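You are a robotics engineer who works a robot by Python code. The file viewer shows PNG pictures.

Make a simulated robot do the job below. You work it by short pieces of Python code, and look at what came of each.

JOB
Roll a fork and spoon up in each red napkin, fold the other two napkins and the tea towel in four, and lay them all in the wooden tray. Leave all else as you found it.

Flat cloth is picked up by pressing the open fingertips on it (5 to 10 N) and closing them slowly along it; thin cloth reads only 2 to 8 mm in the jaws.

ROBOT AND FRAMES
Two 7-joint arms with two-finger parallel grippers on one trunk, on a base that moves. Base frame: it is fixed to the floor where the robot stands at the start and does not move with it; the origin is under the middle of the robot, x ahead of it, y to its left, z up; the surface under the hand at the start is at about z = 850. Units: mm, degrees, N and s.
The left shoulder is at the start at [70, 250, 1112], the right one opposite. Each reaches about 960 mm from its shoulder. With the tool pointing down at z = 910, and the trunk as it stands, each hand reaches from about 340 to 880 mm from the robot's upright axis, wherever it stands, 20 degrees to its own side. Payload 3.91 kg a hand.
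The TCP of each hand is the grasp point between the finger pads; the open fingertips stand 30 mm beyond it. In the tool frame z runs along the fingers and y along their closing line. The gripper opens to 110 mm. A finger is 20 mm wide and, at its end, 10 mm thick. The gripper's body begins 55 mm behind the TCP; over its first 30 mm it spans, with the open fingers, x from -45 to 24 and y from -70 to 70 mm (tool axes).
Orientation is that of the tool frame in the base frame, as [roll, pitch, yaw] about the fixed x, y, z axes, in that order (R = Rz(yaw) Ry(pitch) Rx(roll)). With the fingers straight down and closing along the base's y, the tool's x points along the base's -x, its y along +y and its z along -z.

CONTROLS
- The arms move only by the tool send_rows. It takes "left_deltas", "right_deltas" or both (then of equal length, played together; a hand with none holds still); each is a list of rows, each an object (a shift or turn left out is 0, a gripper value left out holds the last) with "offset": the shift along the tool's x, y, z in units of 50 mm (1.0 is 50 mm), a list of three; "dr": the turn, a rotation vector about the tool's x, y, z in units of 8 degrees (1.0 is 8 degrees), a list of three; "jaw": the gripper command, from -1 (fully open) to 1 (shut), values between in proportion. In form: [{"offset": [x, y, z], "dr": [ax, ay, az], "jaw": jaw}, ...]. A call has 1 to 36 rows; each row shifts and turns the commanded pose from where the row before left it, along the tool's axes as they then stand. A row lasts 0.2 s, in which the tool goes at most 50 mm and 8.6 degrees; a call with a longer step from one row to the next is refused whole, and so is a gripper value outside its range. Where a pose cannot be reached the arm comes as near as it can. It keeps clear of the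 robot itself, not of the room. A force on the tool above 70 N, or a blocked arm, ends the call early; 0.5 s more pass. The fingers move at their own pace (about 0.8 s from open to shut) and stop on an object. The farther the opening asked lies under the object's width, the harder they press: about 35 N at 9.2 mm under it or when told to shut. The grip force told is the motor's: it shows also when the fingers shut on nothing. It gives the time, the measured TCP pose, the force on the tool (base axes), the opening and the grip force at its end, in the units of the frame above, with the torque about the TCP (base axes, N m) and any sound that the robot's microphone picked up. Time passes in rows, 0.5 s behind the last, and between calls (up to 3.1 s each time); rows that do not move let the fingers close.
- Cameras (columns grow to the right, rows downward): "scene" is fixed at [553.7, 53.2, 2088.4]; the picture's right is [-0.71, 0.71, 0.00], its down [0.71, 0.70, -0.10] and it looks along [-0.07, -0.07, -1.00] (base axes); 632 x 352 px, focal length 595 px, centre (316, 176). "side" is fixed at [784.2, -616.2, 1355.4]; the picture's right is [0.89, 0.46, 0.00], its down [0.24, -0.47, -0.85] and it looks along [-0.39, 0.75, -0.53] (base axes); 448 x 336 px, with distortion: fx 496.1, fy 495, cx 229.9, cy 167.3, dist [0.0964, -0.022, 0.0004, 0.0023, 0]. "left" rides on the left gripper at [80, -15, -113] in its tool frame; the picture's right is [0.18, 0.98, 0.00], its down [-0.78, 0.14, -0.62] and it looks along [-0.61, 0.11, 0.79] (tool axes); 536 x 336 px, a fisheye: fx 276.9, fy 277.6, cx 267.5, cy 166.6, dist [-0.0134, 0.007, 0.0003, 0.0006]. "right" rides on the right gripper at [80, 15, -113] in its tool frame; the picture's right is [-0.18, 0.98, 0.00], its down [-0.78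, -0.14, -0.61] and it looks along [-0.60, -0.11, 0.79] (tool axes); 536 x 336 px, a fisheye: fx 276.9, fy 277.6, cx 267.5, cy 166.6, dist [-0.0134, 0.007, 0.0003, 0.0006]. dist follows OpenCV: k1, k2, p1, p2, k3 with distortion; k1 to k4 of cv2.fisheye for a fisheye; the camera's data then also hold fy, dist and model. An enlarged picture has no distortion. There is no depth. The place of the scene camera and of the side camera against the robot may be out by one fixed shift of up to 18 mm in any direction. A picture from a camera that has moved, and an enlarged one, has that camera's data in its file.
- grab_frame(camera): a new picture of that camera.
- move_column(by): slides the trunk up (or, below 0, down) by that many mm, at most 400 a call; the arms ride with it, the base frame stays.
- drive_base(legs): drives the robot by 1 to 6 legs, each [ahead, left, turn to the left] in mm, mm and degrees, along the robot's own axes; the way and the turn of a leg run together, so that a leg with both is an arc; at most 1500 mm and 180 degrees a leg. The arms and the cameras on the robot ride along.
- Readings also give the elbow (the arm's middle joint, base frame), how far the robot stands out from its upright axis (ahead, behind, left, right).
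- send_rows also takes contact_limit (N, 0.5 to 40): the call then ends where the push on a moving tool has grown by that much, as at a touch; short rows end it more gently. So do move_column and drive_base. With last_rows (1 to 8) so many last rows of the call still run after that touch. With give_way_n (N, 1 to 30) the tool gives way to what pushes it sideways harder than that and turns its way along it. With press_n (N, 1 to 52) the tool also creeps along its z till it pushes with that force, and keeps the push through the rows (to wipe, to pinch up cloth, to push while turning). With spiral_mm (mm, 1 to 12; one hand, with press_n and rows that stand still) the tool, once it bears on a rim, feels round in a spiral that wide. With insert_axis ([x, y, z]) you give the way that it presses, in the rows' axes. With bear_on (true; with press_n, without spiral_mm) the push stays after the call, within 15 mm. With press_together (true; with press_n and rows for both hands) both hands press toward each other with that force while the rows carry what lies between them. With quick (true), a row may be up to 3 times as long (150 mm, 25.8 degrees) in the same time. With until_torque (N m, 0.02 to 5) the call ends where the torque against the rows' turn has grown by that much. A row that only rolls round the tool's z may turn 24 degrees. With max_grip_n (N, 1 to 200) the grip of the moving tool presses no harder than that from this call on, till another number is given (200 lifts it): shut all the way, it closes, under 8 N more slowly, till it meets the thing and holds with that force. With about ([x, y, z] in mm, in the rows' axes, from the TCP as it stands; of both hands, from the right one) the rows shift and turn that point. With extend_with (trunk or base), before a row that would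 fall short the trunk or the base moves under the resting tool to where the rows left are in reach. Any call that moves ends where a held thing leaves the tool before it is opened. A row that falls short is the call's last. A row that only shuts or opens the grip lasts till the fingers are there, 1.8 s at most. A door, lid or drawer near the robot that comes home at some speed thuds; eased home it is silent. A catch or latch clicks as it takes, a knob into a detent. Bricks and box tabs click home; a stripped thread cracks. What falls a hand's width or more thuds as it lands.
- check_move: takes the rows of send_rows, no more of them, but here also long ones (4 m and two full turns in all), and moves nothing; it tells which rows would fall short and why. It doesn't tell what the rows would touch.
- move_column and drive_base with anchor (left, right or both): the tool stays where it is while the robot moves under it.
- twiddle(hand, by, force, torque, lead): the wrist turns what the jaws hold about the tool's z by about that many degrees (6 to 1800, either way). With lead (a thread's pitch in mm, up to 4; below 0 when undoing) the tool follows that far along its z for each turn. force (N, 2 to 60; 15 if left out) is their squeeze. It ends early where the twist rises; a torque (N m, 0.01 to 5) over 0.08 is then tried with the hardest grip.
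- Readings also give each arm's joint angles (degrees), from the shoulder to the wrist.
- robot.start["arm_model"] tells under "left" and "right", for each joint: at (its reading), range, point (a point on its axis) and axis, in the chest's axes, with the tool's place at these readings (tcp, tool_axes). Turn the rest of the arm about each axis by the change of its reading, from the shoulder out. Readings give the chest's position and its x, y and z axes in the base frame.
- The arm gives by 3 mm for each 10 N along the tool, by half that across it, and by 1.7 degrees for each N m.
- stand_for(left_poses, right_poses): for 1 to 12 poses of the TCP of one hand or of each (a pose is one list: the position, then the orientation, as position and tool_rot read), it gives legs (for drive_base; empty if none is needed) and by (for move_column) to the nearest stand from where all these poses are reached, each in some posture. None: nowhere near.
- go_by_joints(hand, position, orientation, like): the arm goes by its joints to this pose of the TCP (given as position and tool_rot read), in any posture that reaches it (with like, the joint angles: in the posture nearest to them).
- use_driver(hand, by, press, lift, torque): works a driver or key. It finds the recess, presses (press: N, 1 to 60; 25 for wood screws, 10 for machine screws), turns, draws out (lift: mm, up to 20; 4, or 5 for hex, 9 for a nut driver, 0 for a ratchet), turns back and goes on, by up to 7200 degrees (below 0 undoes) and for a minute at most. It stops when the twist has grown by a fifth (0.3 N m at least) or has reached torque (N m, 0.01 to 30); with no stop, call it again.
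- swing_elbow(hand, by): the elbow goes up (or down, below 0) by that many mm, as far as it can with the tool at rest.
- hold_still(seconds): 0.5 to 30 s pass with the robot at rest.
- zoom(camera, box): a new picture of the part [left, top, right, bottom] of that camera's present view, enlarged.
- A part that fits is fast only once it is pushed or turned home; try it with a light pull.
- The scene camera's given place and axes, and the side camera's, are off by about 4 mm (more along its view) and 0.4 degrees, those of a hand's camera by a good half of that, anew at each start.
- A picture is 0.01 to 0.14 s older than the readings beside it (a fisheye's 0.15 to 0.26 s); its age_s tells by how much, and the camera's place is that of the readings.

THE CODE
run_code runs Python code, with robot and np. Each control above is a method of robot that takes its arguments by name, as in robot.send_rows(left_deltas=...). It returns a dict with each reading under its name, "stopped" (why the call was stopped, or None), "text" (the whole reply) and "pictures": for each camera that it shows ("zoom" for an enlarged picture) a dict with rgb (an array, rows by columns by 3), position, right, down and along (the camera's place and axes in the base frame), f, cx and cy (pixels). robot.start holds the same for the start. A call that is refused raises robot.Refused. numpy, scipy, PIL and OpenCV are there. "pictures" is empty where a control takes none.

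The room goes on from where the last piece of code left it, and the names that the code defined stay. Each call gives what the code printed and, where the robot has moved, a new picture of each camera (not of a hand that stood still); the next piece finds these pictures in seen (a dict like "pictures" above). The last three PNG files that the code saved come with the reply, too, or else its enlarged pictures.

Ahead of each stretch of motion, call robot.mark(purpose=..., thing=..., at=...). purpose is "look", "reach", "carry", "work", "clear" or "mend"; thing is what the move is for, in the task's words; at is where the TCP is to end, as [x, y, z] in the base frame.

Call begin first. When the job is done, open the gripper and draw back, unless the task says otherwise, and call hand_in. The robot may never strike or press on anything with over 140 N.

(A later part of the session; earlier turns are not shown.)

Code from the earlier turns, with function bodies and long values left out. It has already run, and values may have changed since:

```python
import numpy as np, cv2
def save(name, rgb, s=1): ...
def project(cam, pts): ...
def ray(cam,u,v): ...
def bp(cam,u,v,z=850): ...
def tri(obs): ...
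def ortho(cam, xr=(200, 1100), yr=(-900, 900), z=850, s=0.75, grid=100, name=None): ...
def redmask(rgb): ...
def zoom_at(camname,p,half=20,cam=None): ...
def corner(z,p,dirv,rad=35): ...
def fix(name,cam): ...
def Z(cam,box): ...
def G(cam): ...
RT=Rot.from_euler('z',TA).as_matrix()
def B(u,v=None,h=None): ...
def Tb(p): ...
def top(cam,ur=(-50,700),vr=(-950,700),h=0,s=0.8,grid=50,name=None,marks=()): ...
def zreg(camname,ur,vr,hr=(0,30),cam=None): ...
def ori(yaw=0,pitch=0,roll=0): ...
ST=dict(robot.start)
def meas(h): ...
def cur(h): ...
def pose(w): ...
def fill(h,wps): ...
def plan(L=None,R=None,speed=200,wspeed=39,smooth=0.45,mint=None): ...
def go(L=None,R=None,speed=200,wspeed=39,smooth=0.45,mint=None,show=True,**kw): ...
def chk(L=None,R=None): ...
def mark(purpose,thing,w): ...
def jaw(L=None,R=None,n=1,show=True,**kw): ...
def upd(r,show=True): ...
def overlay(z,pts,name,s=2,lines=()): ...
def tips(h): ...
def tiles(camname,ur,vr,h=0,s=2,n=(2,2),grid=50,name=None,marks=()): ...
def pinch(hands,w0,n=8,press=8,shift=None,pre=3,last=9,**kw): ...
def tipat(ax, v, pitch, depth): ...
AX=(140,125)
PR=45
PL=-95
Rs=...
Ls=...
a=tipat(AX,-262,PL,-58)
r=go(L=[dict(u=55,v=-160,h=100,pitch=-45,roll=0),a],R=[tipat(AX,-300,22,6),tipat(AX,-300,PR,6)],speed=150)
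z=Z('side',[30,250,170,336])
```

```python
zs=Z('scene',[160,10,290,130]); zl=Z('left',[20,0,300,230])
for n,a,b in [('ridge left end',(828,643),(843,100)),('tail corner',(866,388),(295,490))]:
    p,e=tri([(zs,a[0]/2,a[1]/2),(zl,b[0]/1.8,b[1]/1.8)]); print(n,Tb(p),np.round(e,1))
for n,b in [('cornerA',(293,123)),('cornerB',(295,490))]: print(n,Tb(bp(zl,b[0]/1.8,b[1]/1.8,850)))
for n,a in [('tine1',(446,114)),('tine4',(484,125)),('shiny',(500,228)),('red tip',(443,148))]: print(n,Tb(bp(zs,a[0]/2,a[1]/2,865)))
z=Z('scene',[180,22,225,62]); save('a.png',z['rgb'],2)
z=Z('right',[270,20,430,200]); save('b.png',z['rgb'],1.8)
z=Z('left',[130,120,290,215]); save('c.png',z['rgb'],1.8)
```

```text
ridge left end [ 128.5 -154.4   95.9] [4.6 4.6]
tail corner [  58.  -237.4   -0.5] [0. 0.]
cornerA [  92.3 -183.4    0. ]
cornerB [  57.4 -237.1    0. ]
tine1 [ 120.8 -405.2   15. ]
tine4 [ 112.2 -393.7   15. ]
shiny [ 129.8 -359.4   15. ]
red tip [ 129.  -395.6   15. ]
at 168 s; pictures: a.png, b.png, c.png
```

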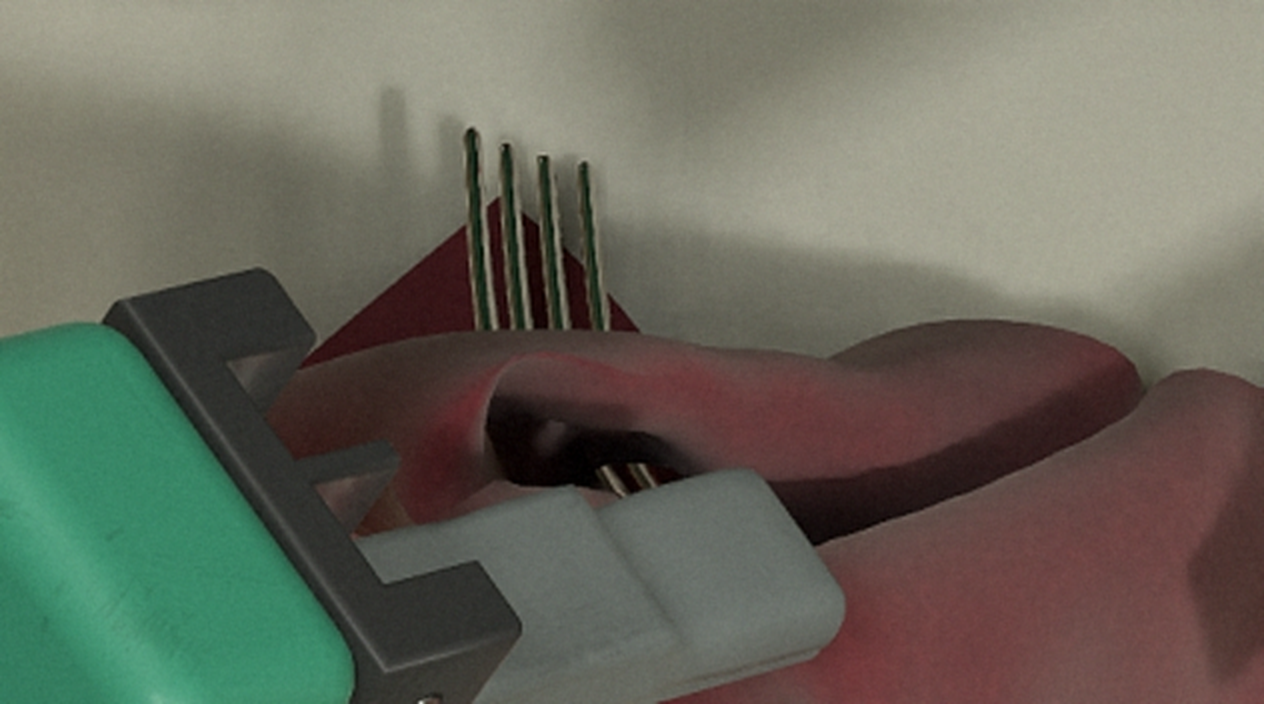

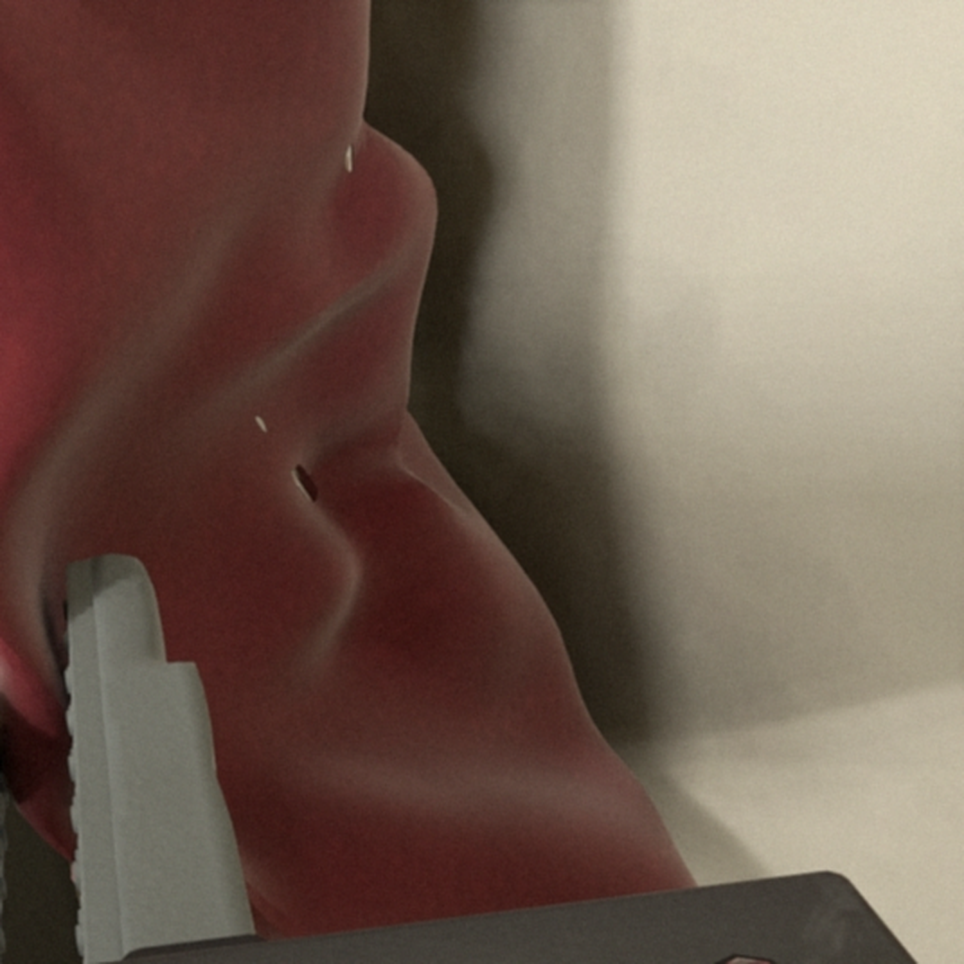

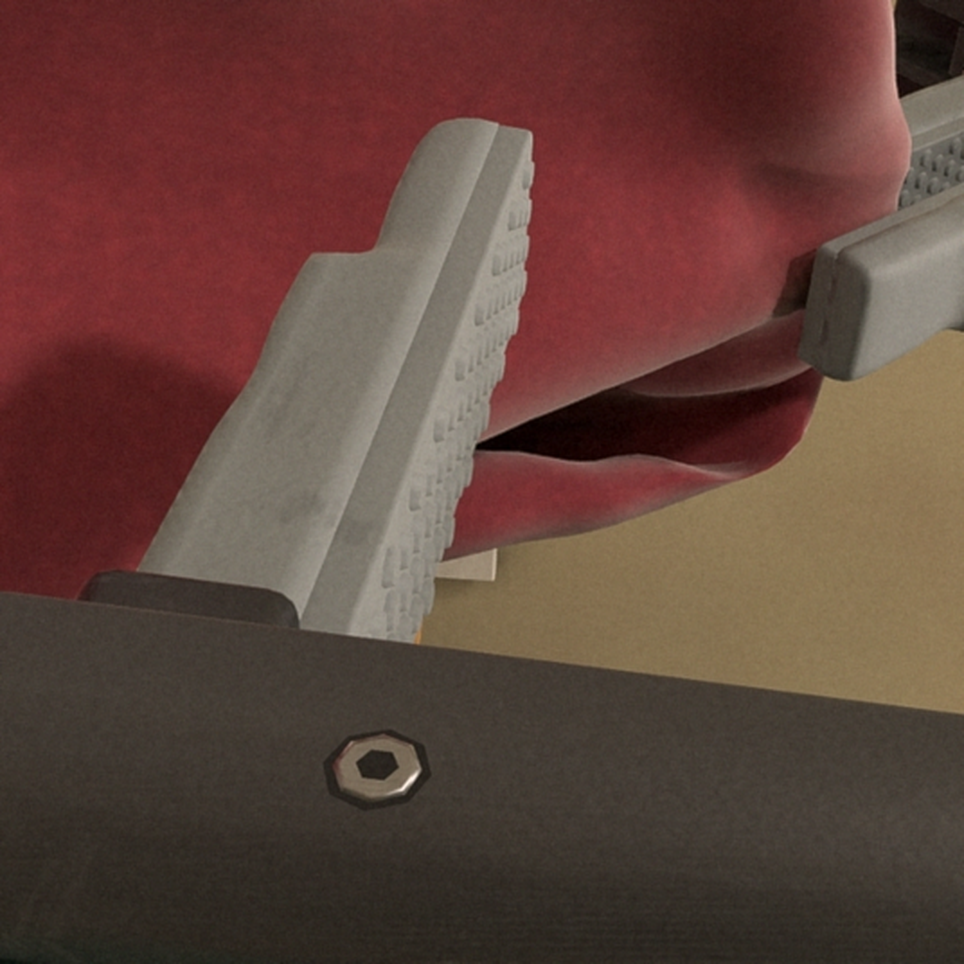

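```python
mark('mend','red napkin lifted off the cutlery',(175,-300,230,-91))
r=go(L=[dict(u=50,v=-170,h=125,pitch=-55),dict(u=90,v=-20,h=130,pitch=0,w=50)],R=[dict(u=155,h=160,pitch=22),dict(u=175,h=235,pitch=0)],speed=150)
z=Z('scene',[130,0,330,160]); save('a.png',z['rgb'],1.8)
z=Z('side',[0,130,230,336]); save('b.png',z['rgb'],2)
```

```text
rows 15
t 171.0 stopped: None
  left tip [ 89.5 -18.9 129.8 -90.6   0.3  -0.3] w 50.2 grip 0.0 F [-0.1, -0.2, 0.9] j [ 127   45 -123  112  112  -76  -34]
  right tip [ 175.  -300.   235.5  -90.7    0.6    0.3] w 10.0 grip 19.4 F [-0.3, -0.1, -0.5] j [ 118   20 -101   82  -64   92  -29]
at 173 s; pictures: scene, right, left, side, a.png, b.png
```

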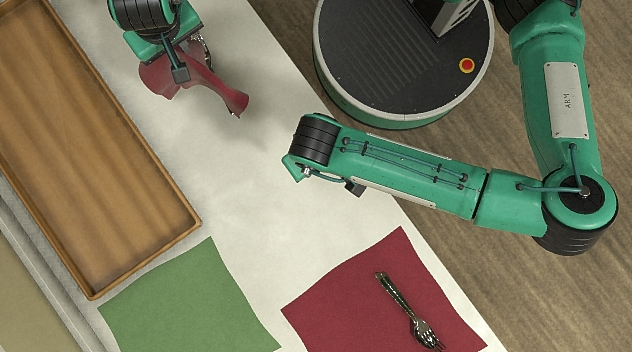

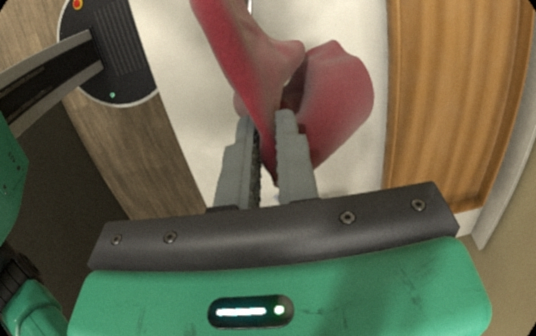

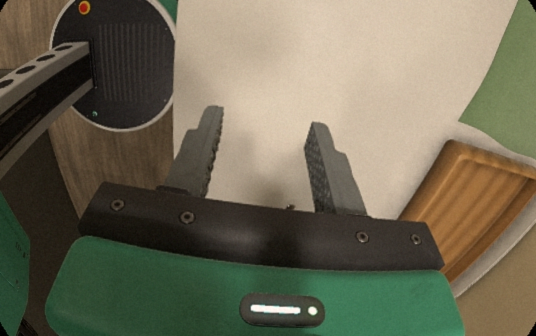

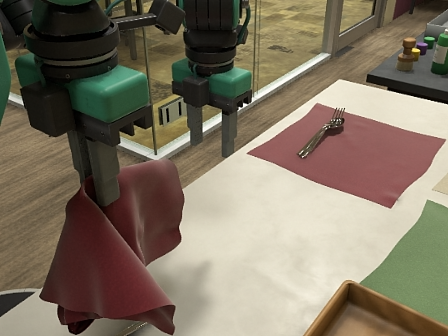

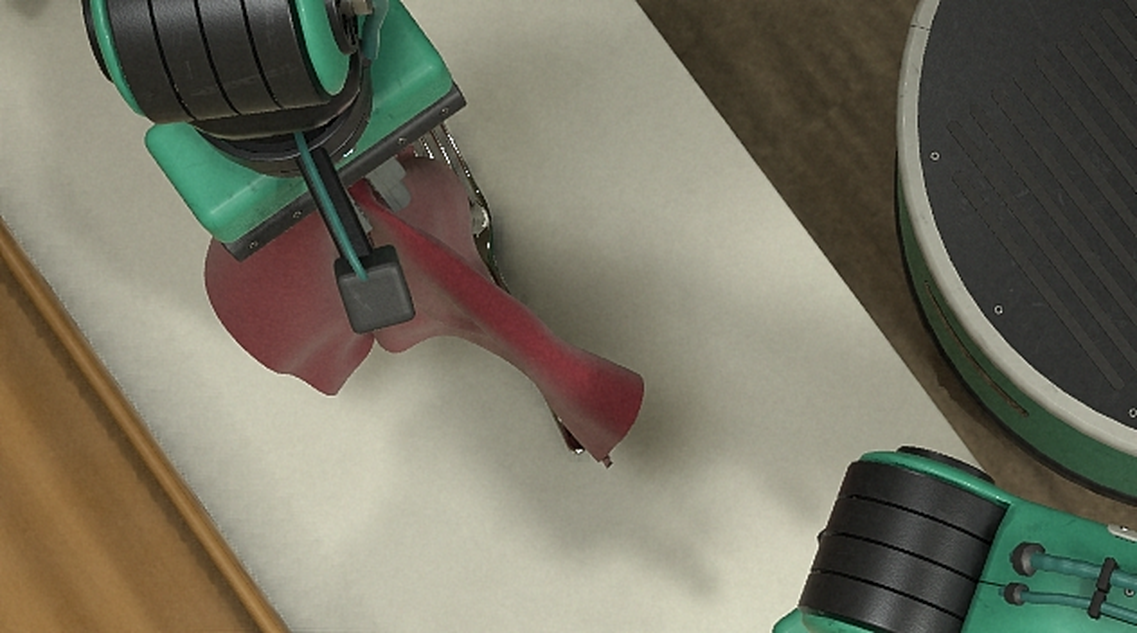

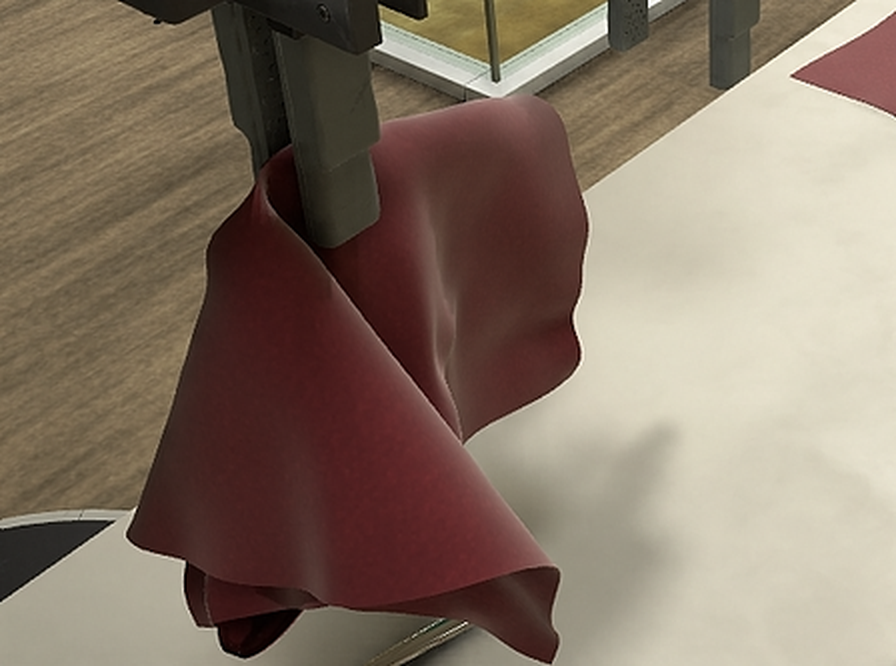

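```python
zs=Z('scene',[130,30,260,130]); save('a.png',zs['rgb'],2)
zd=Z('side',[30,150,200,336]); save('b.png',zd['rgb'],2.6)
zr=Z('right',[170,0,390,200]); save('c.png',zr['rgb'],1.8)
```

```text
at 178 s; pictures: a.png, b.png, c.png
```

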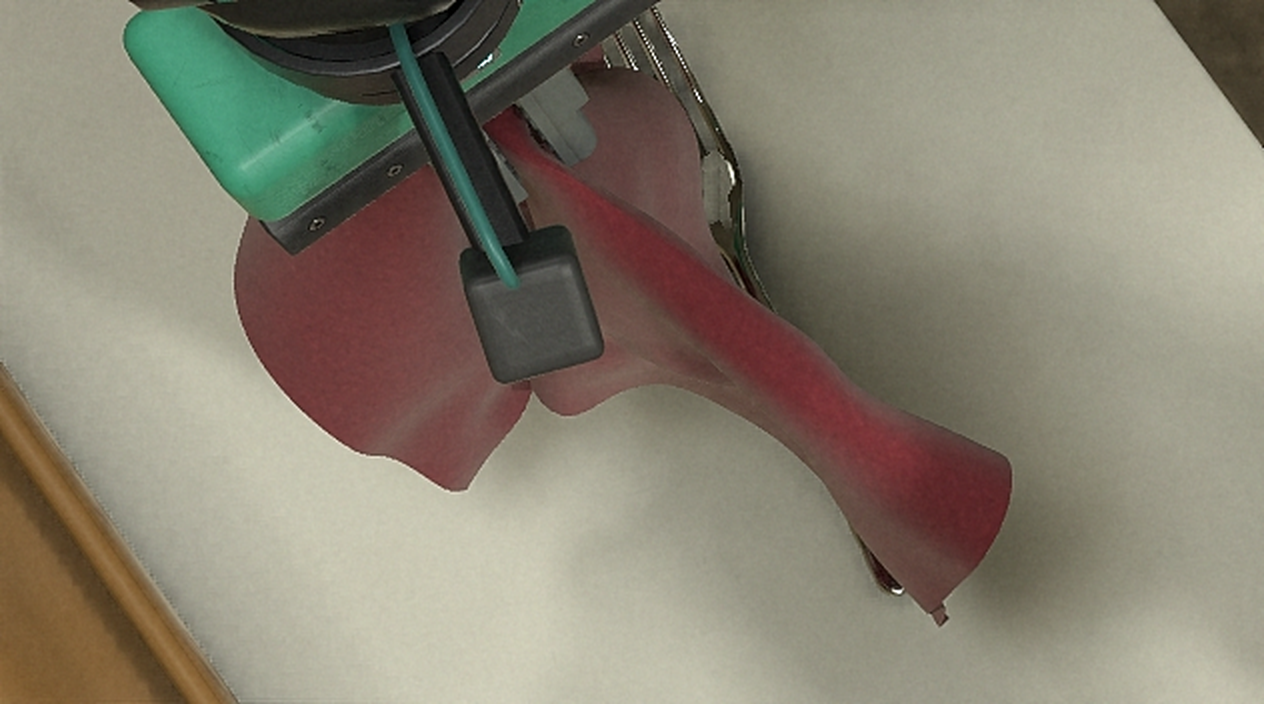

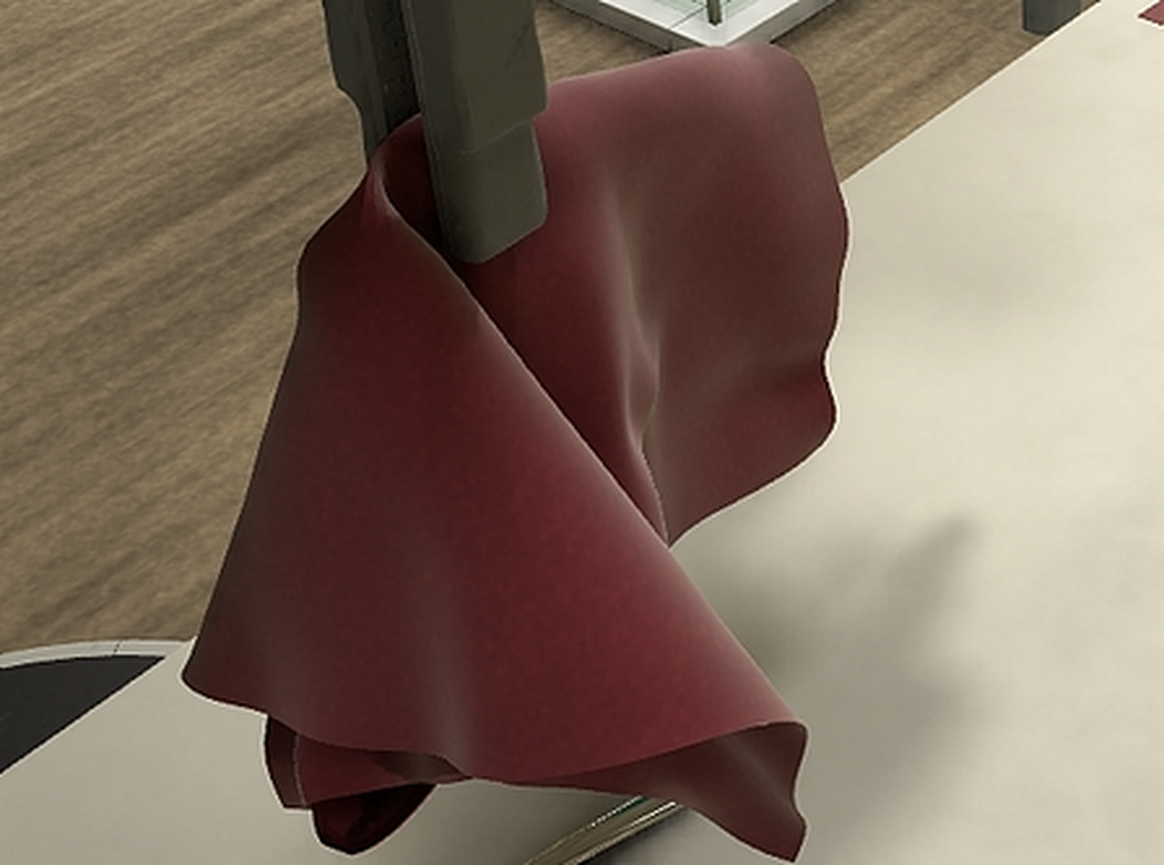

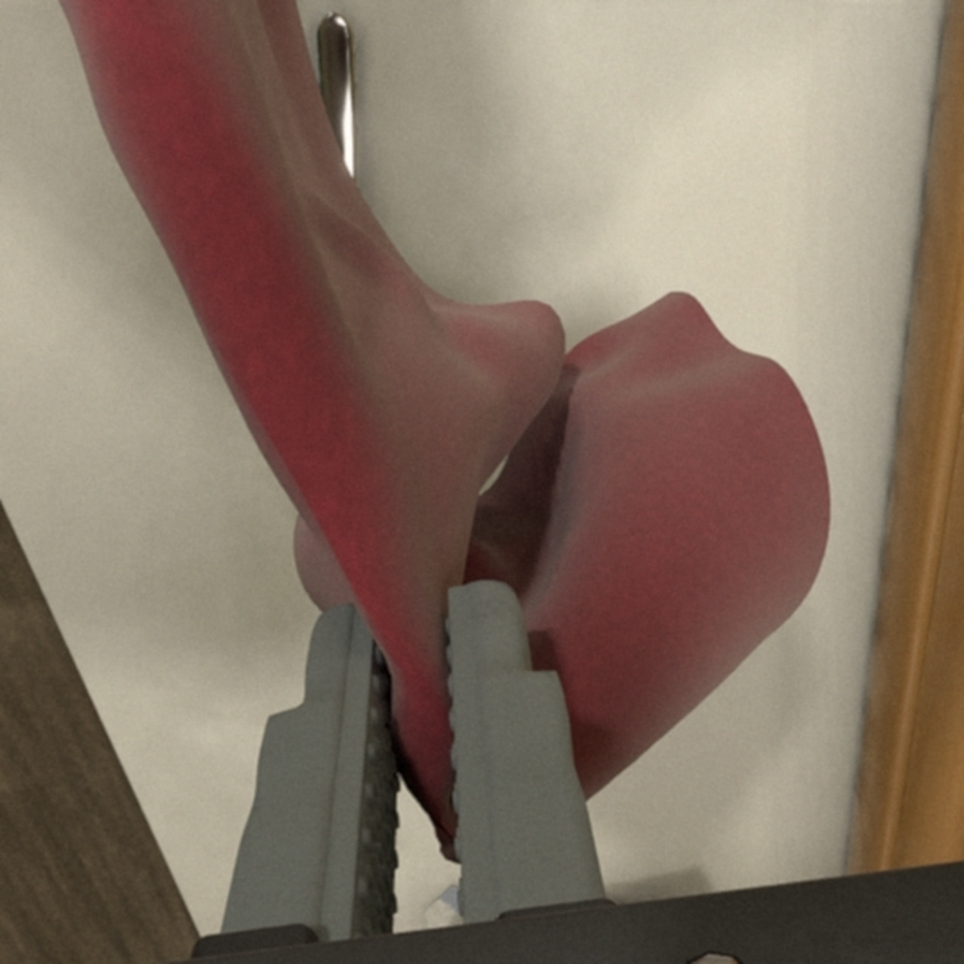

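```python
for n,a,b in [('flap corner',(940,615),(828,440)),('ridge end',(1005,470),(785,50)),('front corner',(460,490),(800,725))]:
    p,e=tri([(zs,a[0]/2,a[1]/2),(zd,b[0]/2.6,b[1]/2.6)]); print(n,Tb(p),np.round(e,1))
LL=[dict(u=125,v=-105,h=125,roll=-50,pitch=0,w=36)]
c=chk(L=LL+[dict(v=-190,h=90)])
if 'every row' in c['text']:
    mark('mend','red napkin corner',(125,-105,125,-91,0,-50))
    r=go(L=LL,speed=150)
    zl=Z('left',[130,0,400,220]); save('a.png',zl['rgb'],1.8)
    zd=Z('side',[30,150,200,336]); save('b.png',zd['rgb'],2)
    zs=Z('scene',[160,50,290,150]); save('c.png',zs['rgb'],2)
```

```text
flap corner [ 158.  -177.2   85.3] [2.6 2.6]
ridge end [ 130.8 -165.8  196.4] [10.9 10.9]
front corner [ 240.8 -277.7  115.6] [0.4 0.4]
every row is in reach
rows 9
t 185.0 stopped: None
  left tip [ 125.3 -106.   124.9  -90.3   -0.3  -49.9] w 36.1 grip 0.1 F [-0.7, 0.6, 1.6] j [ 104   56 -107  106  137  -49  -60]
  right tip [ 175.6 -299.9  235.5  -90.7    0.6    0.3] w 10.0 grip 19.5 F [-0.5, 0.2, -0.6] j [ 118   20 -103   82  -63   91  -29]
at 188 s; pictures: scene, left, side, a.png, b.png, c.png
```

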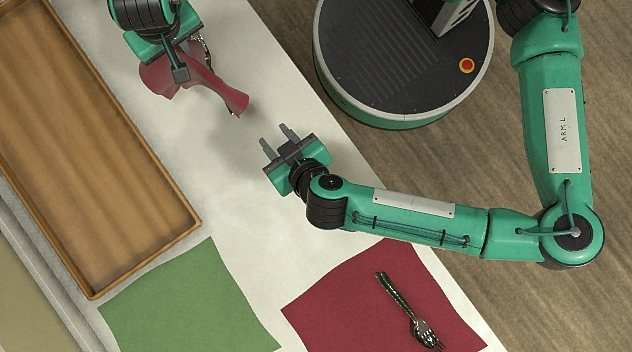

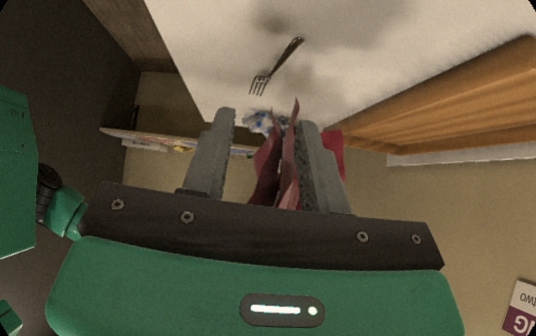

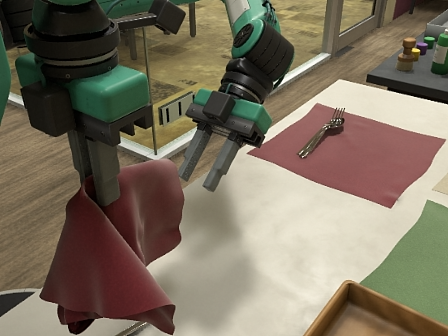

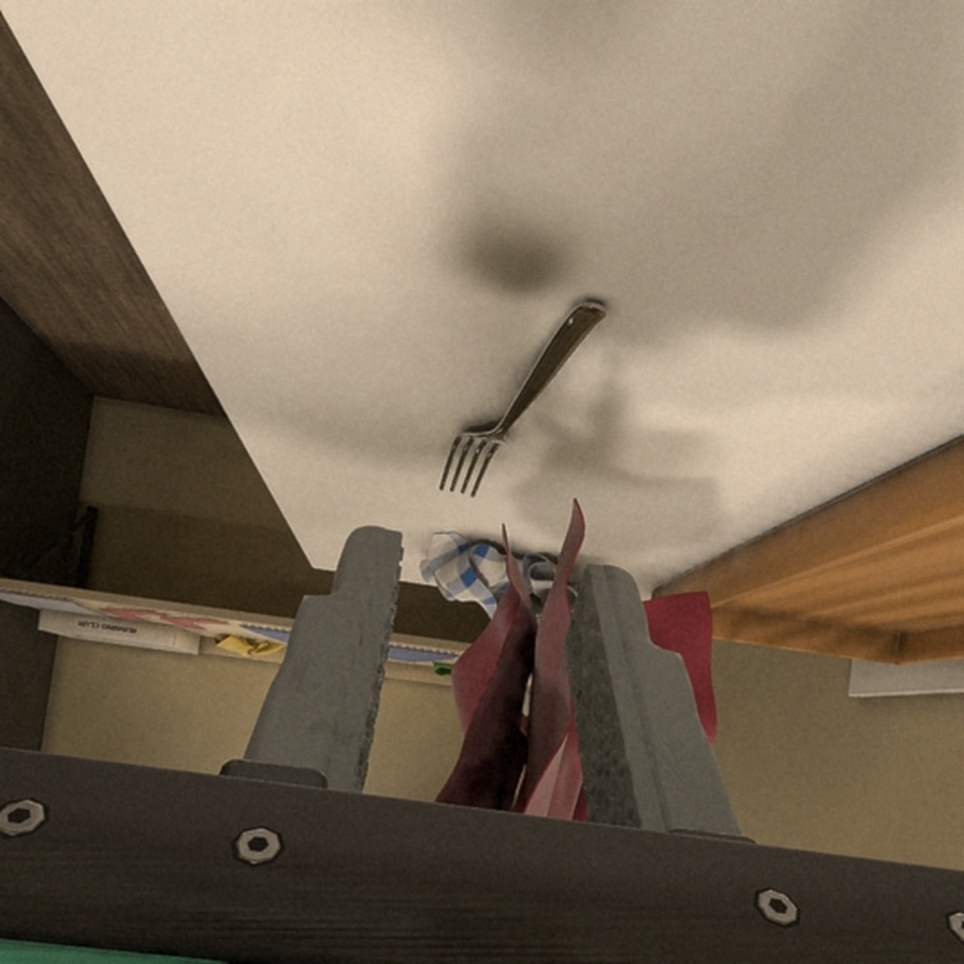

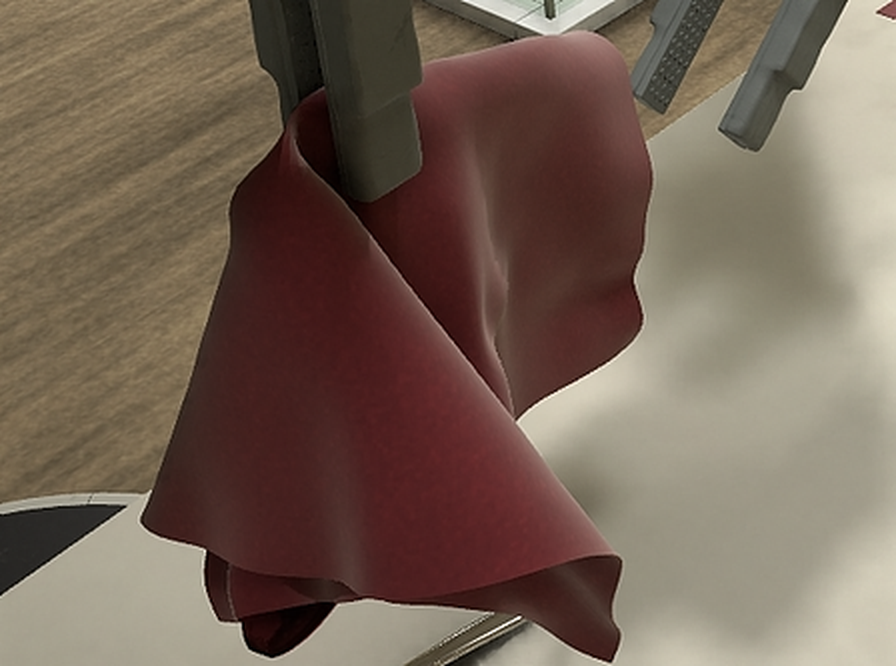

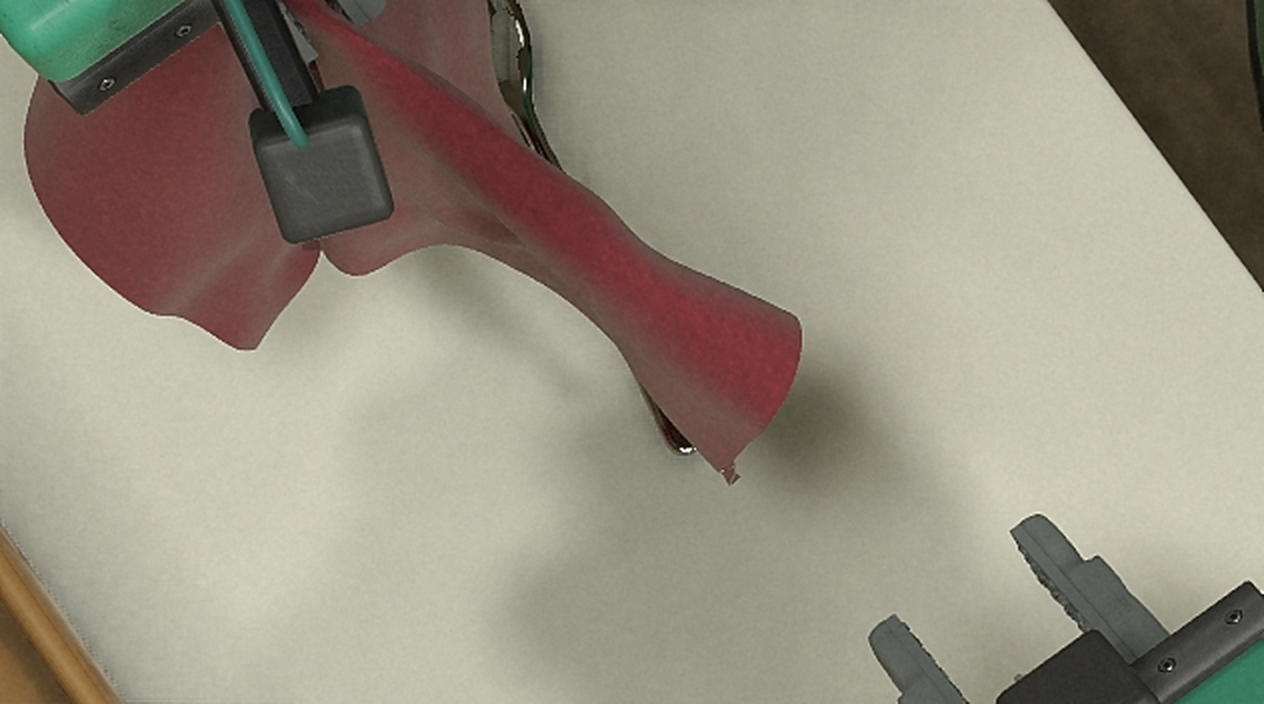

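```python
zd=Z('side',[50,290,125,336]); save('a.png',np.clip((zd['rgb']/255.)**0.6*255,0,255),2.4)
zl=Z('left',[235,90,330,210]); save('b.png',np.clip((zl['rgb']/255.)**0.7*255,0,255),1.8)
zr=Z('right',[230,60,320,190]); save('c.png',np.clip((zr['rgb']/255.)**0.7*255,0,255),1.8)
r=upd(robot.hold_still(seconds=0.5)); print(ST.get('right_mean force'),ST['right_moment'])
```

```text
t 194.8 stopped: None
  left tip [ 125.2 -105.9  125.   -90.4   -0.1  -49.9] w 36.1 grip 0.2 F [-0.8, 0.7, 1.6] j [ 104   56 -107  106  137  -49  -60]
  right tip [ 175.6 -299.9  235.5  -90.7    0.6    0.3] w 10.0 grip 20.0 F [-0.6, 0.2, -0.6] j [ 118   20 -103   82  -63   91  -29]
[-0.6, 0.19, -0.51] [-0.02, -0.06, -0.01]
at 195 s; pictures: scene, side, a.png, b.png, c.png
```

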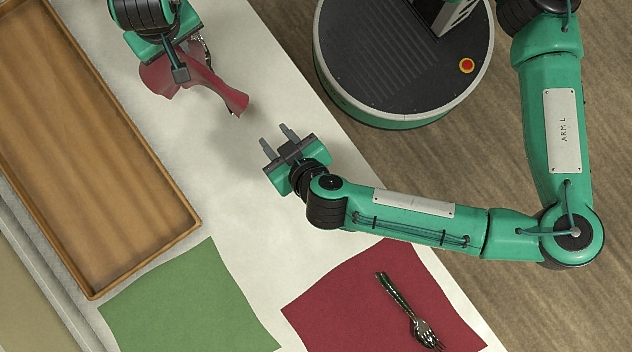

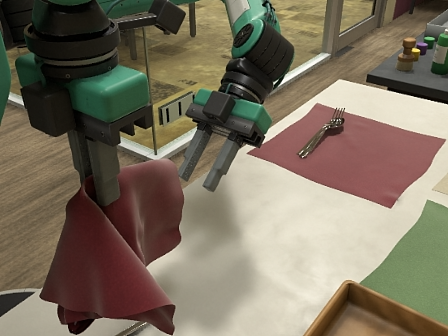

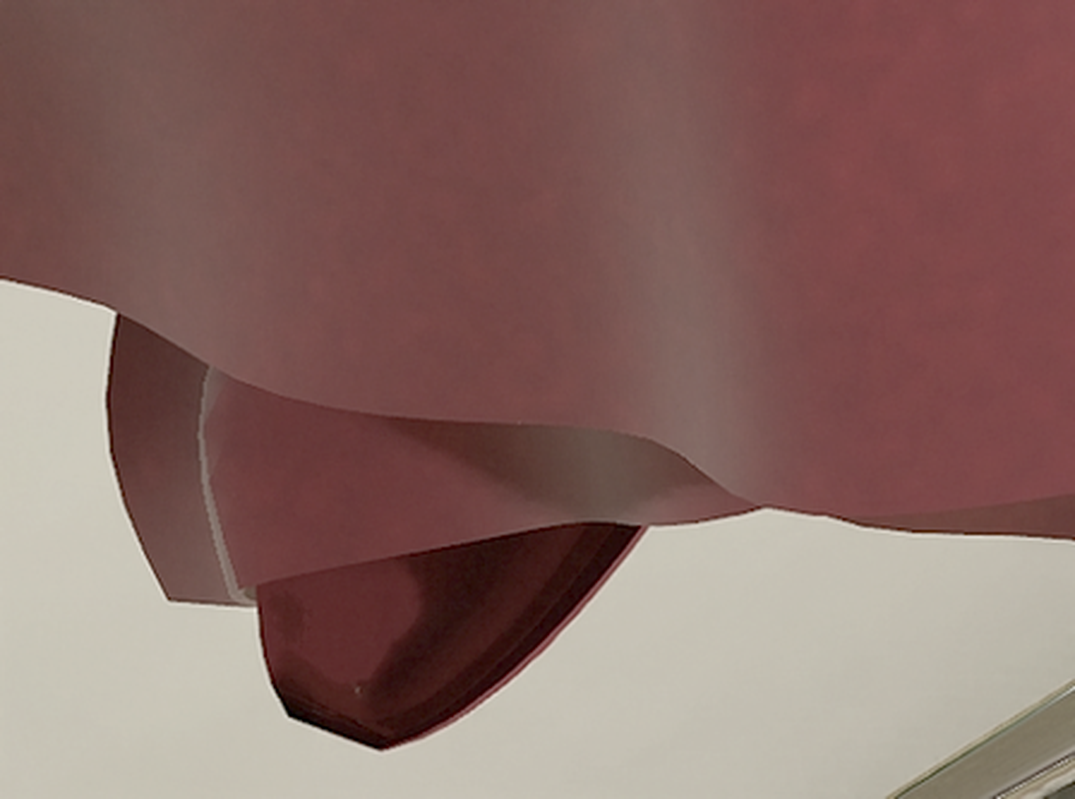

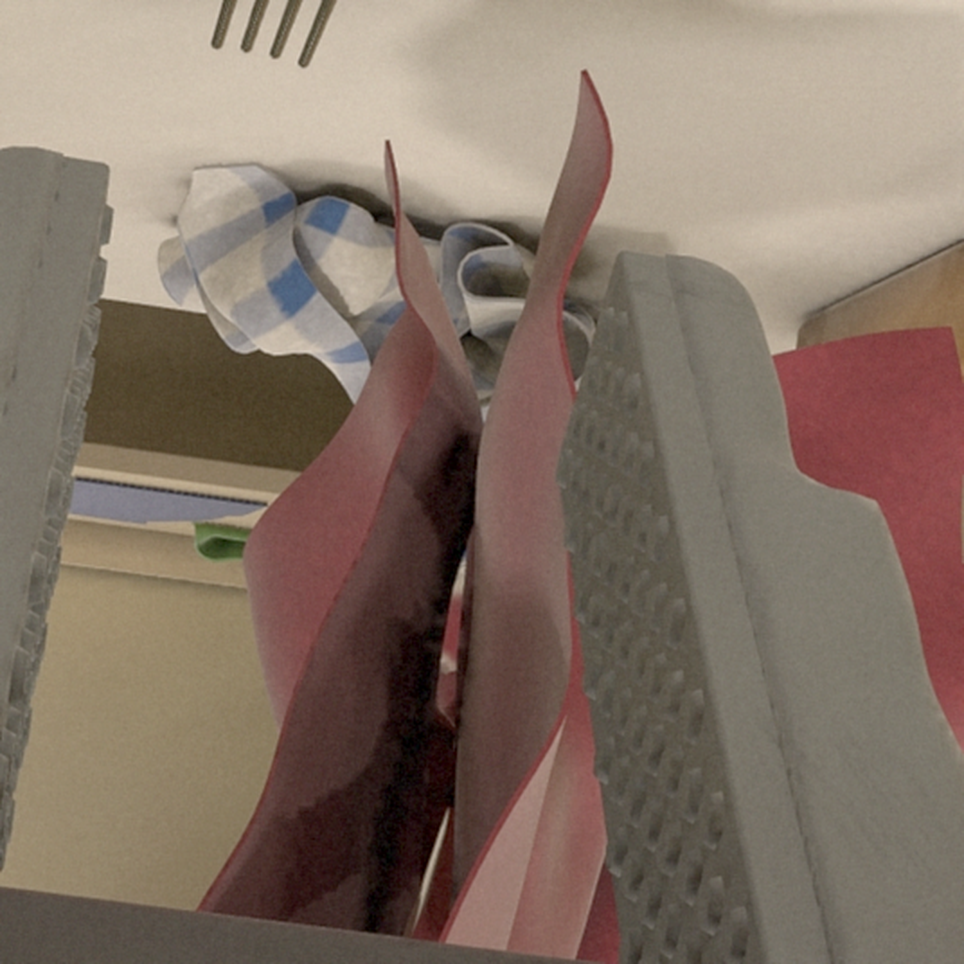

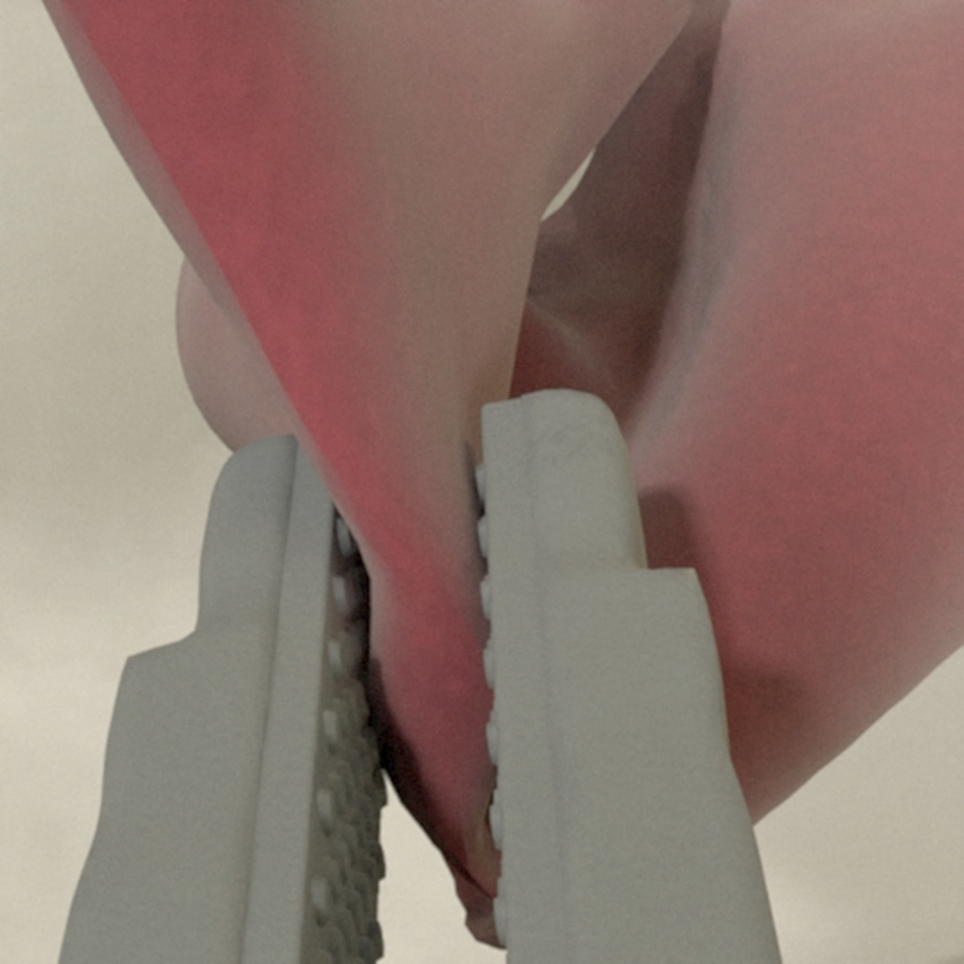

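```python
zs=Z('scene',[215,95,255,130]); save('a.png',zs['rgb'],1.5)
zd2=Z('side',[150,200,200,260]); save('b.png',zd2['rgb'],2)
def raypts(z,u,v,key,vals):
    d=RT.T@ray(z,u,v); p=Tb(z['position']); i='uvh'.index(key)
    return np.array([p+d*(x-p[i])/d[i] for x in vals])
print('flap tip',raypts(zl,585/1.8,72/1.8,'v',[-170,-180,-190,-200]))
print('flap edge2',raypts(zl,610/1.8,155/1.8,'v',[-170,-180]))
print('flap edge3',raypts(zl,562/1.8,320/1.8,'v',[-170,-180]))
print('tail tip',raypts(zl,388/1.8,143/1.8,'v',[-170,-190,-210,-230]))
print('tail edge',raypts(zl,432/1.8,350/1.8,'v',[-170,-190,-210,-230]))
print('bowl tip',raypts(zd,340/2.4,735/2.4,'u',[150,165,180,195,210]))
```

```text
flap tip [[ 152.3 -170.    84.3]
 [ 154.1 -180.    81.1]
 [ 155.9 -190.    77.9]
 [ 157.7 -200.    74.7]]
flap edge2 [[ 156.2 -170.    92.8]
 [ 158.1 -180.    90. ]]
flap edge3 [[ 153.2 -170.   111.2]
 [ 155.1 -180.   109.3]]
tail tip [[ 132.2 -170.    95.3]
 [ 134.  -190.    89.9]
 [ 135.9 -210.    84.5]
 [ 137.7 -230.    79.1]]
tail edge [[ 139.7 -170.   116.5]
 [ 142.2 -190.   113. ]
 [ 144.7 -210.   109.5]
 [ 147.2 -230.   106. ]]
bowl tip [[ 150.  -337.9   70.1]
 [ 165.  -346.4   89. ]
 [ 180.  -355.   107.9]
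 [ 195.  -363.5  126.7]
 [ 210.  -372.   145.6]]
at 200 s; pictures: a.png, b.png
```

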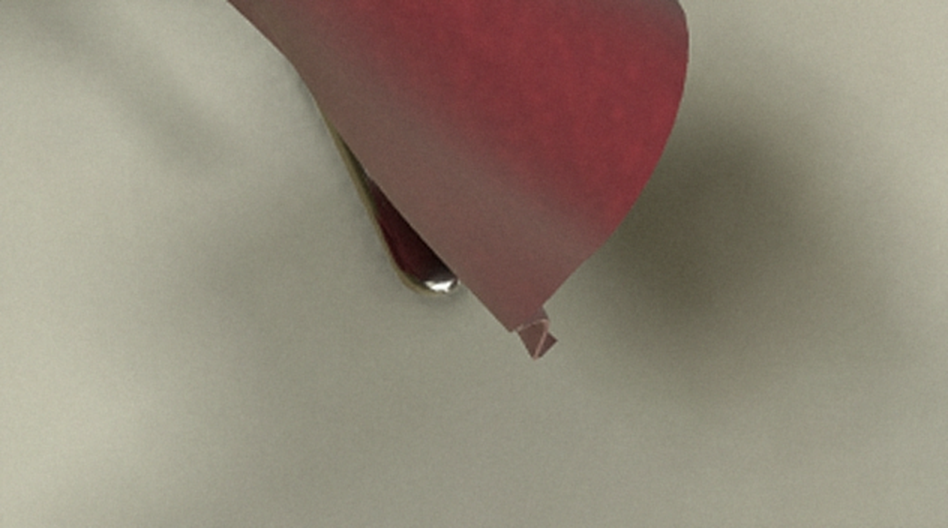

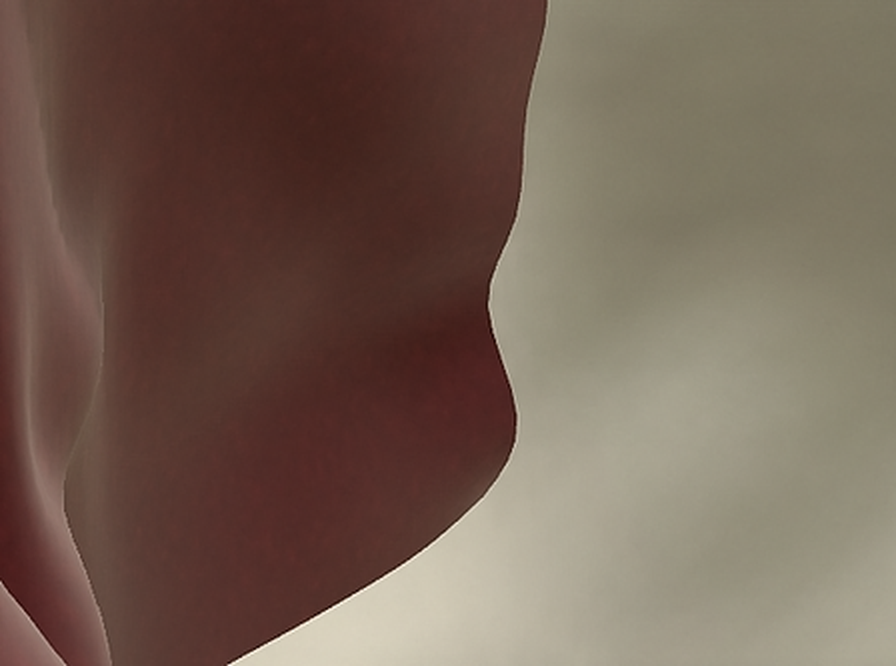

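```python
mark('mend','red napkin corner',(158.5,-203,79,-91,0,-60))
r=go(L=[dict(u=158.5,v=-160,h=104,roll=-60,w=19),dict(v=-203,h=79)],speed=[120,70])
zl=Z('left',[200,50,340,210]); save('a.png',zl['rgb'],1.4)
r=jaw(L=0,n=1,max_grip_n=25)
zl=Z('left',[200,50,340,210]); save('b.png',zl['rgb'],1.4)
zd=Z('side',[100,170,240,290]); save('c.png',zd['rgb'],2)
```

```text
rows 9
t 202.5 stopped: None
  left tip [ 158.2 -203.    78.9  -90.7    0.   -60.2] w 17.9 grip 0.0 F [-0.8, 0.9, 1.8] j [ 87  45 -97  99 139 -40 -66]
  right tip [ 175.6 -300.1  235.5  -90.7    0.6    0.3] w 10.0 grip 19.8 F [-0.5, 0.1, -0.6] j [ 118   20 -102   82  -63   92  -29]
t 205.1 stopped: None
  left tip [ 158.3 -204.1   79.2  -90.8    0.3  -60.3] w 1.8 grip 21.0 F [-0.6, 0.6, 1.8] j [ 87  45 -97  99 139 -40 -66]
  right tip [ 175.7 -300.2  235.5  -90.7    0.6    0.3] w 10.0 grip 19.7 F [-0.6, 0.1, -0.5] j [ 118   20 -102   82  -63   92  -29]
at 207 s; pictures: scene, left, side, a.png, b.png, c.png
```

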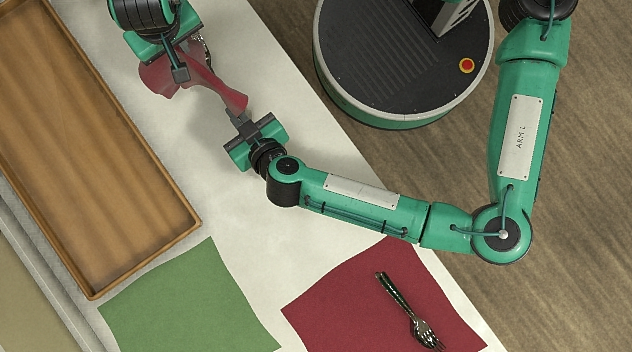

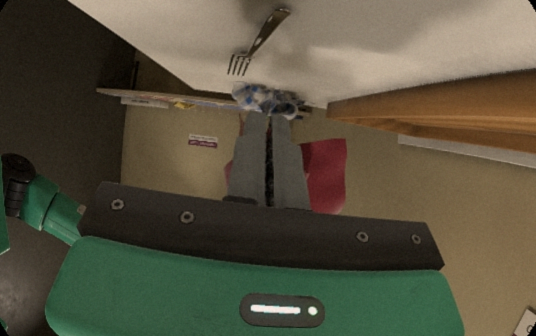

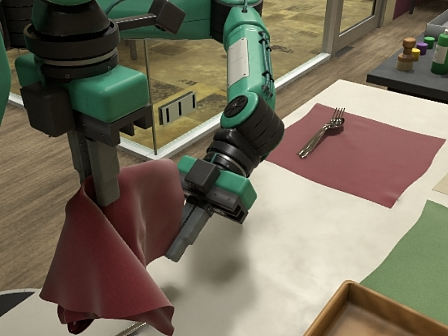

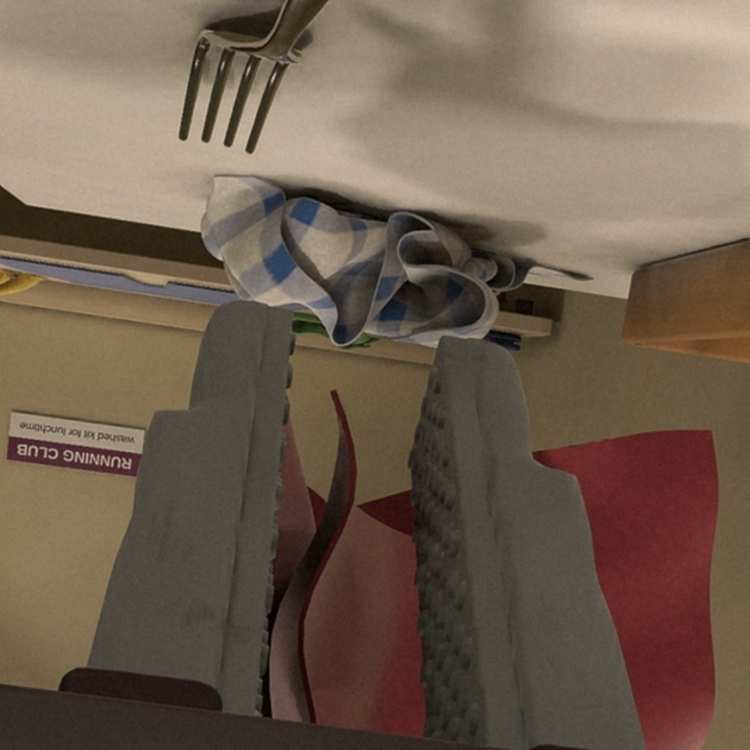

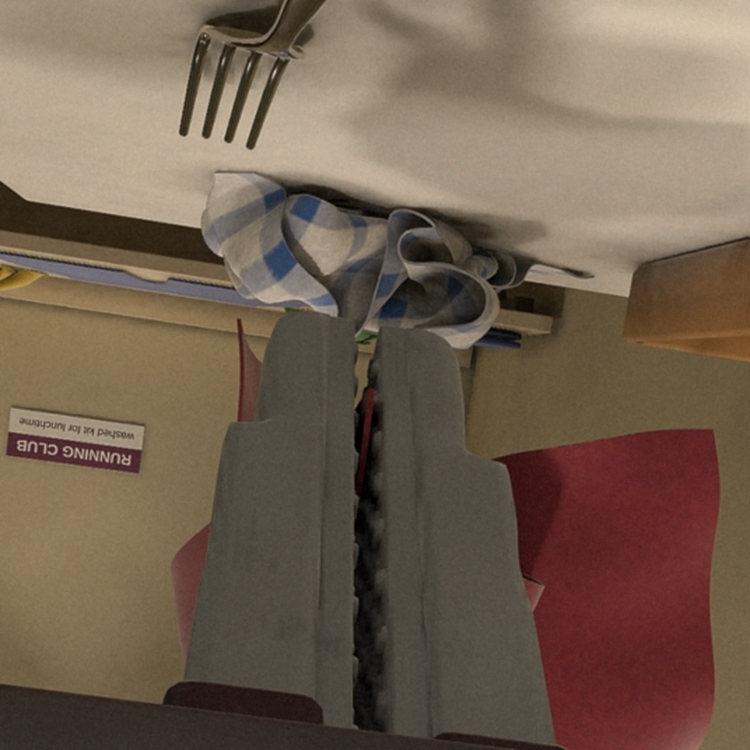

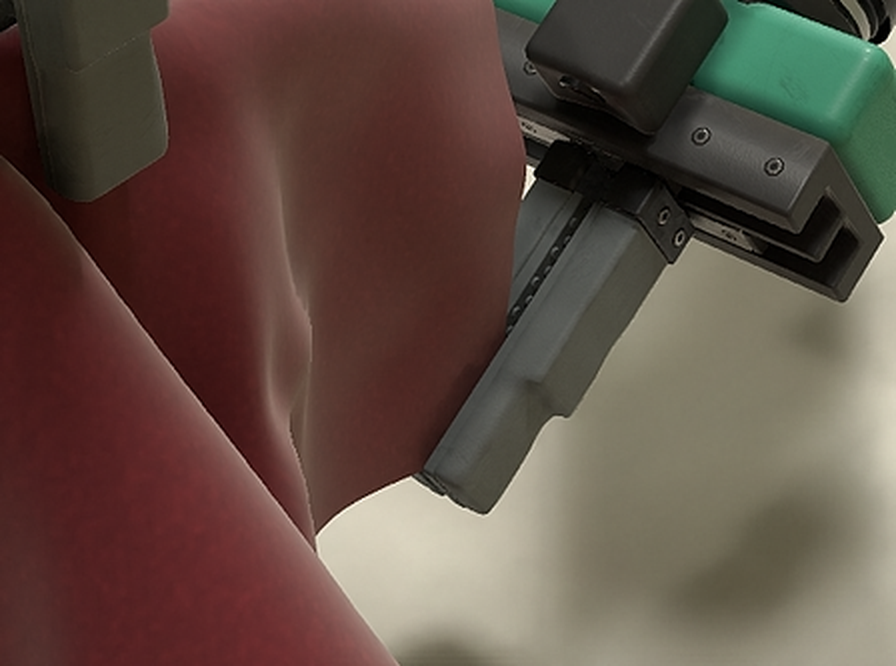

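```python
mark('mend','spoon set down',(228,-255,55,-91))
r=go(L=[dict(u=205,v=-140,h=70,roll=-45),dict(u=212,v=-100,h=80,roll=-30),dict(v=-85,h=80,roll=-25)],R=[dict(u=228,v=-305,h=150),dict(v=-285,h=100),dict(v=-255,h=55)],speed=[110,70,70])
zd=Z('side',[30,170,300,336]); save('a.png',zd['rgb'],2)
zs=Z('scene',[130,30,290,160]); save('b.png',zs['rgb'],1.7)
```

```text
rows 15
t 210.9 stopped: None
  left tip [212.  -84.4  80.7 -90.6   0.2 -24.7] w 1.8 grip 21.3 F [-0.7, 0.5, 0.9] j [ 107   40 -112   89  123  -63  -53]
  right tip [ 229.8 -255.1   54.8  -90.6   -0.     0.3] w 10.0 grip 19.5 F [-0.7, -0.1, 0.1] j [ 103   12 -108   74  -74   78  -30]
at 211 s; pictures: scene, right, left, side, a.png, b.png
```

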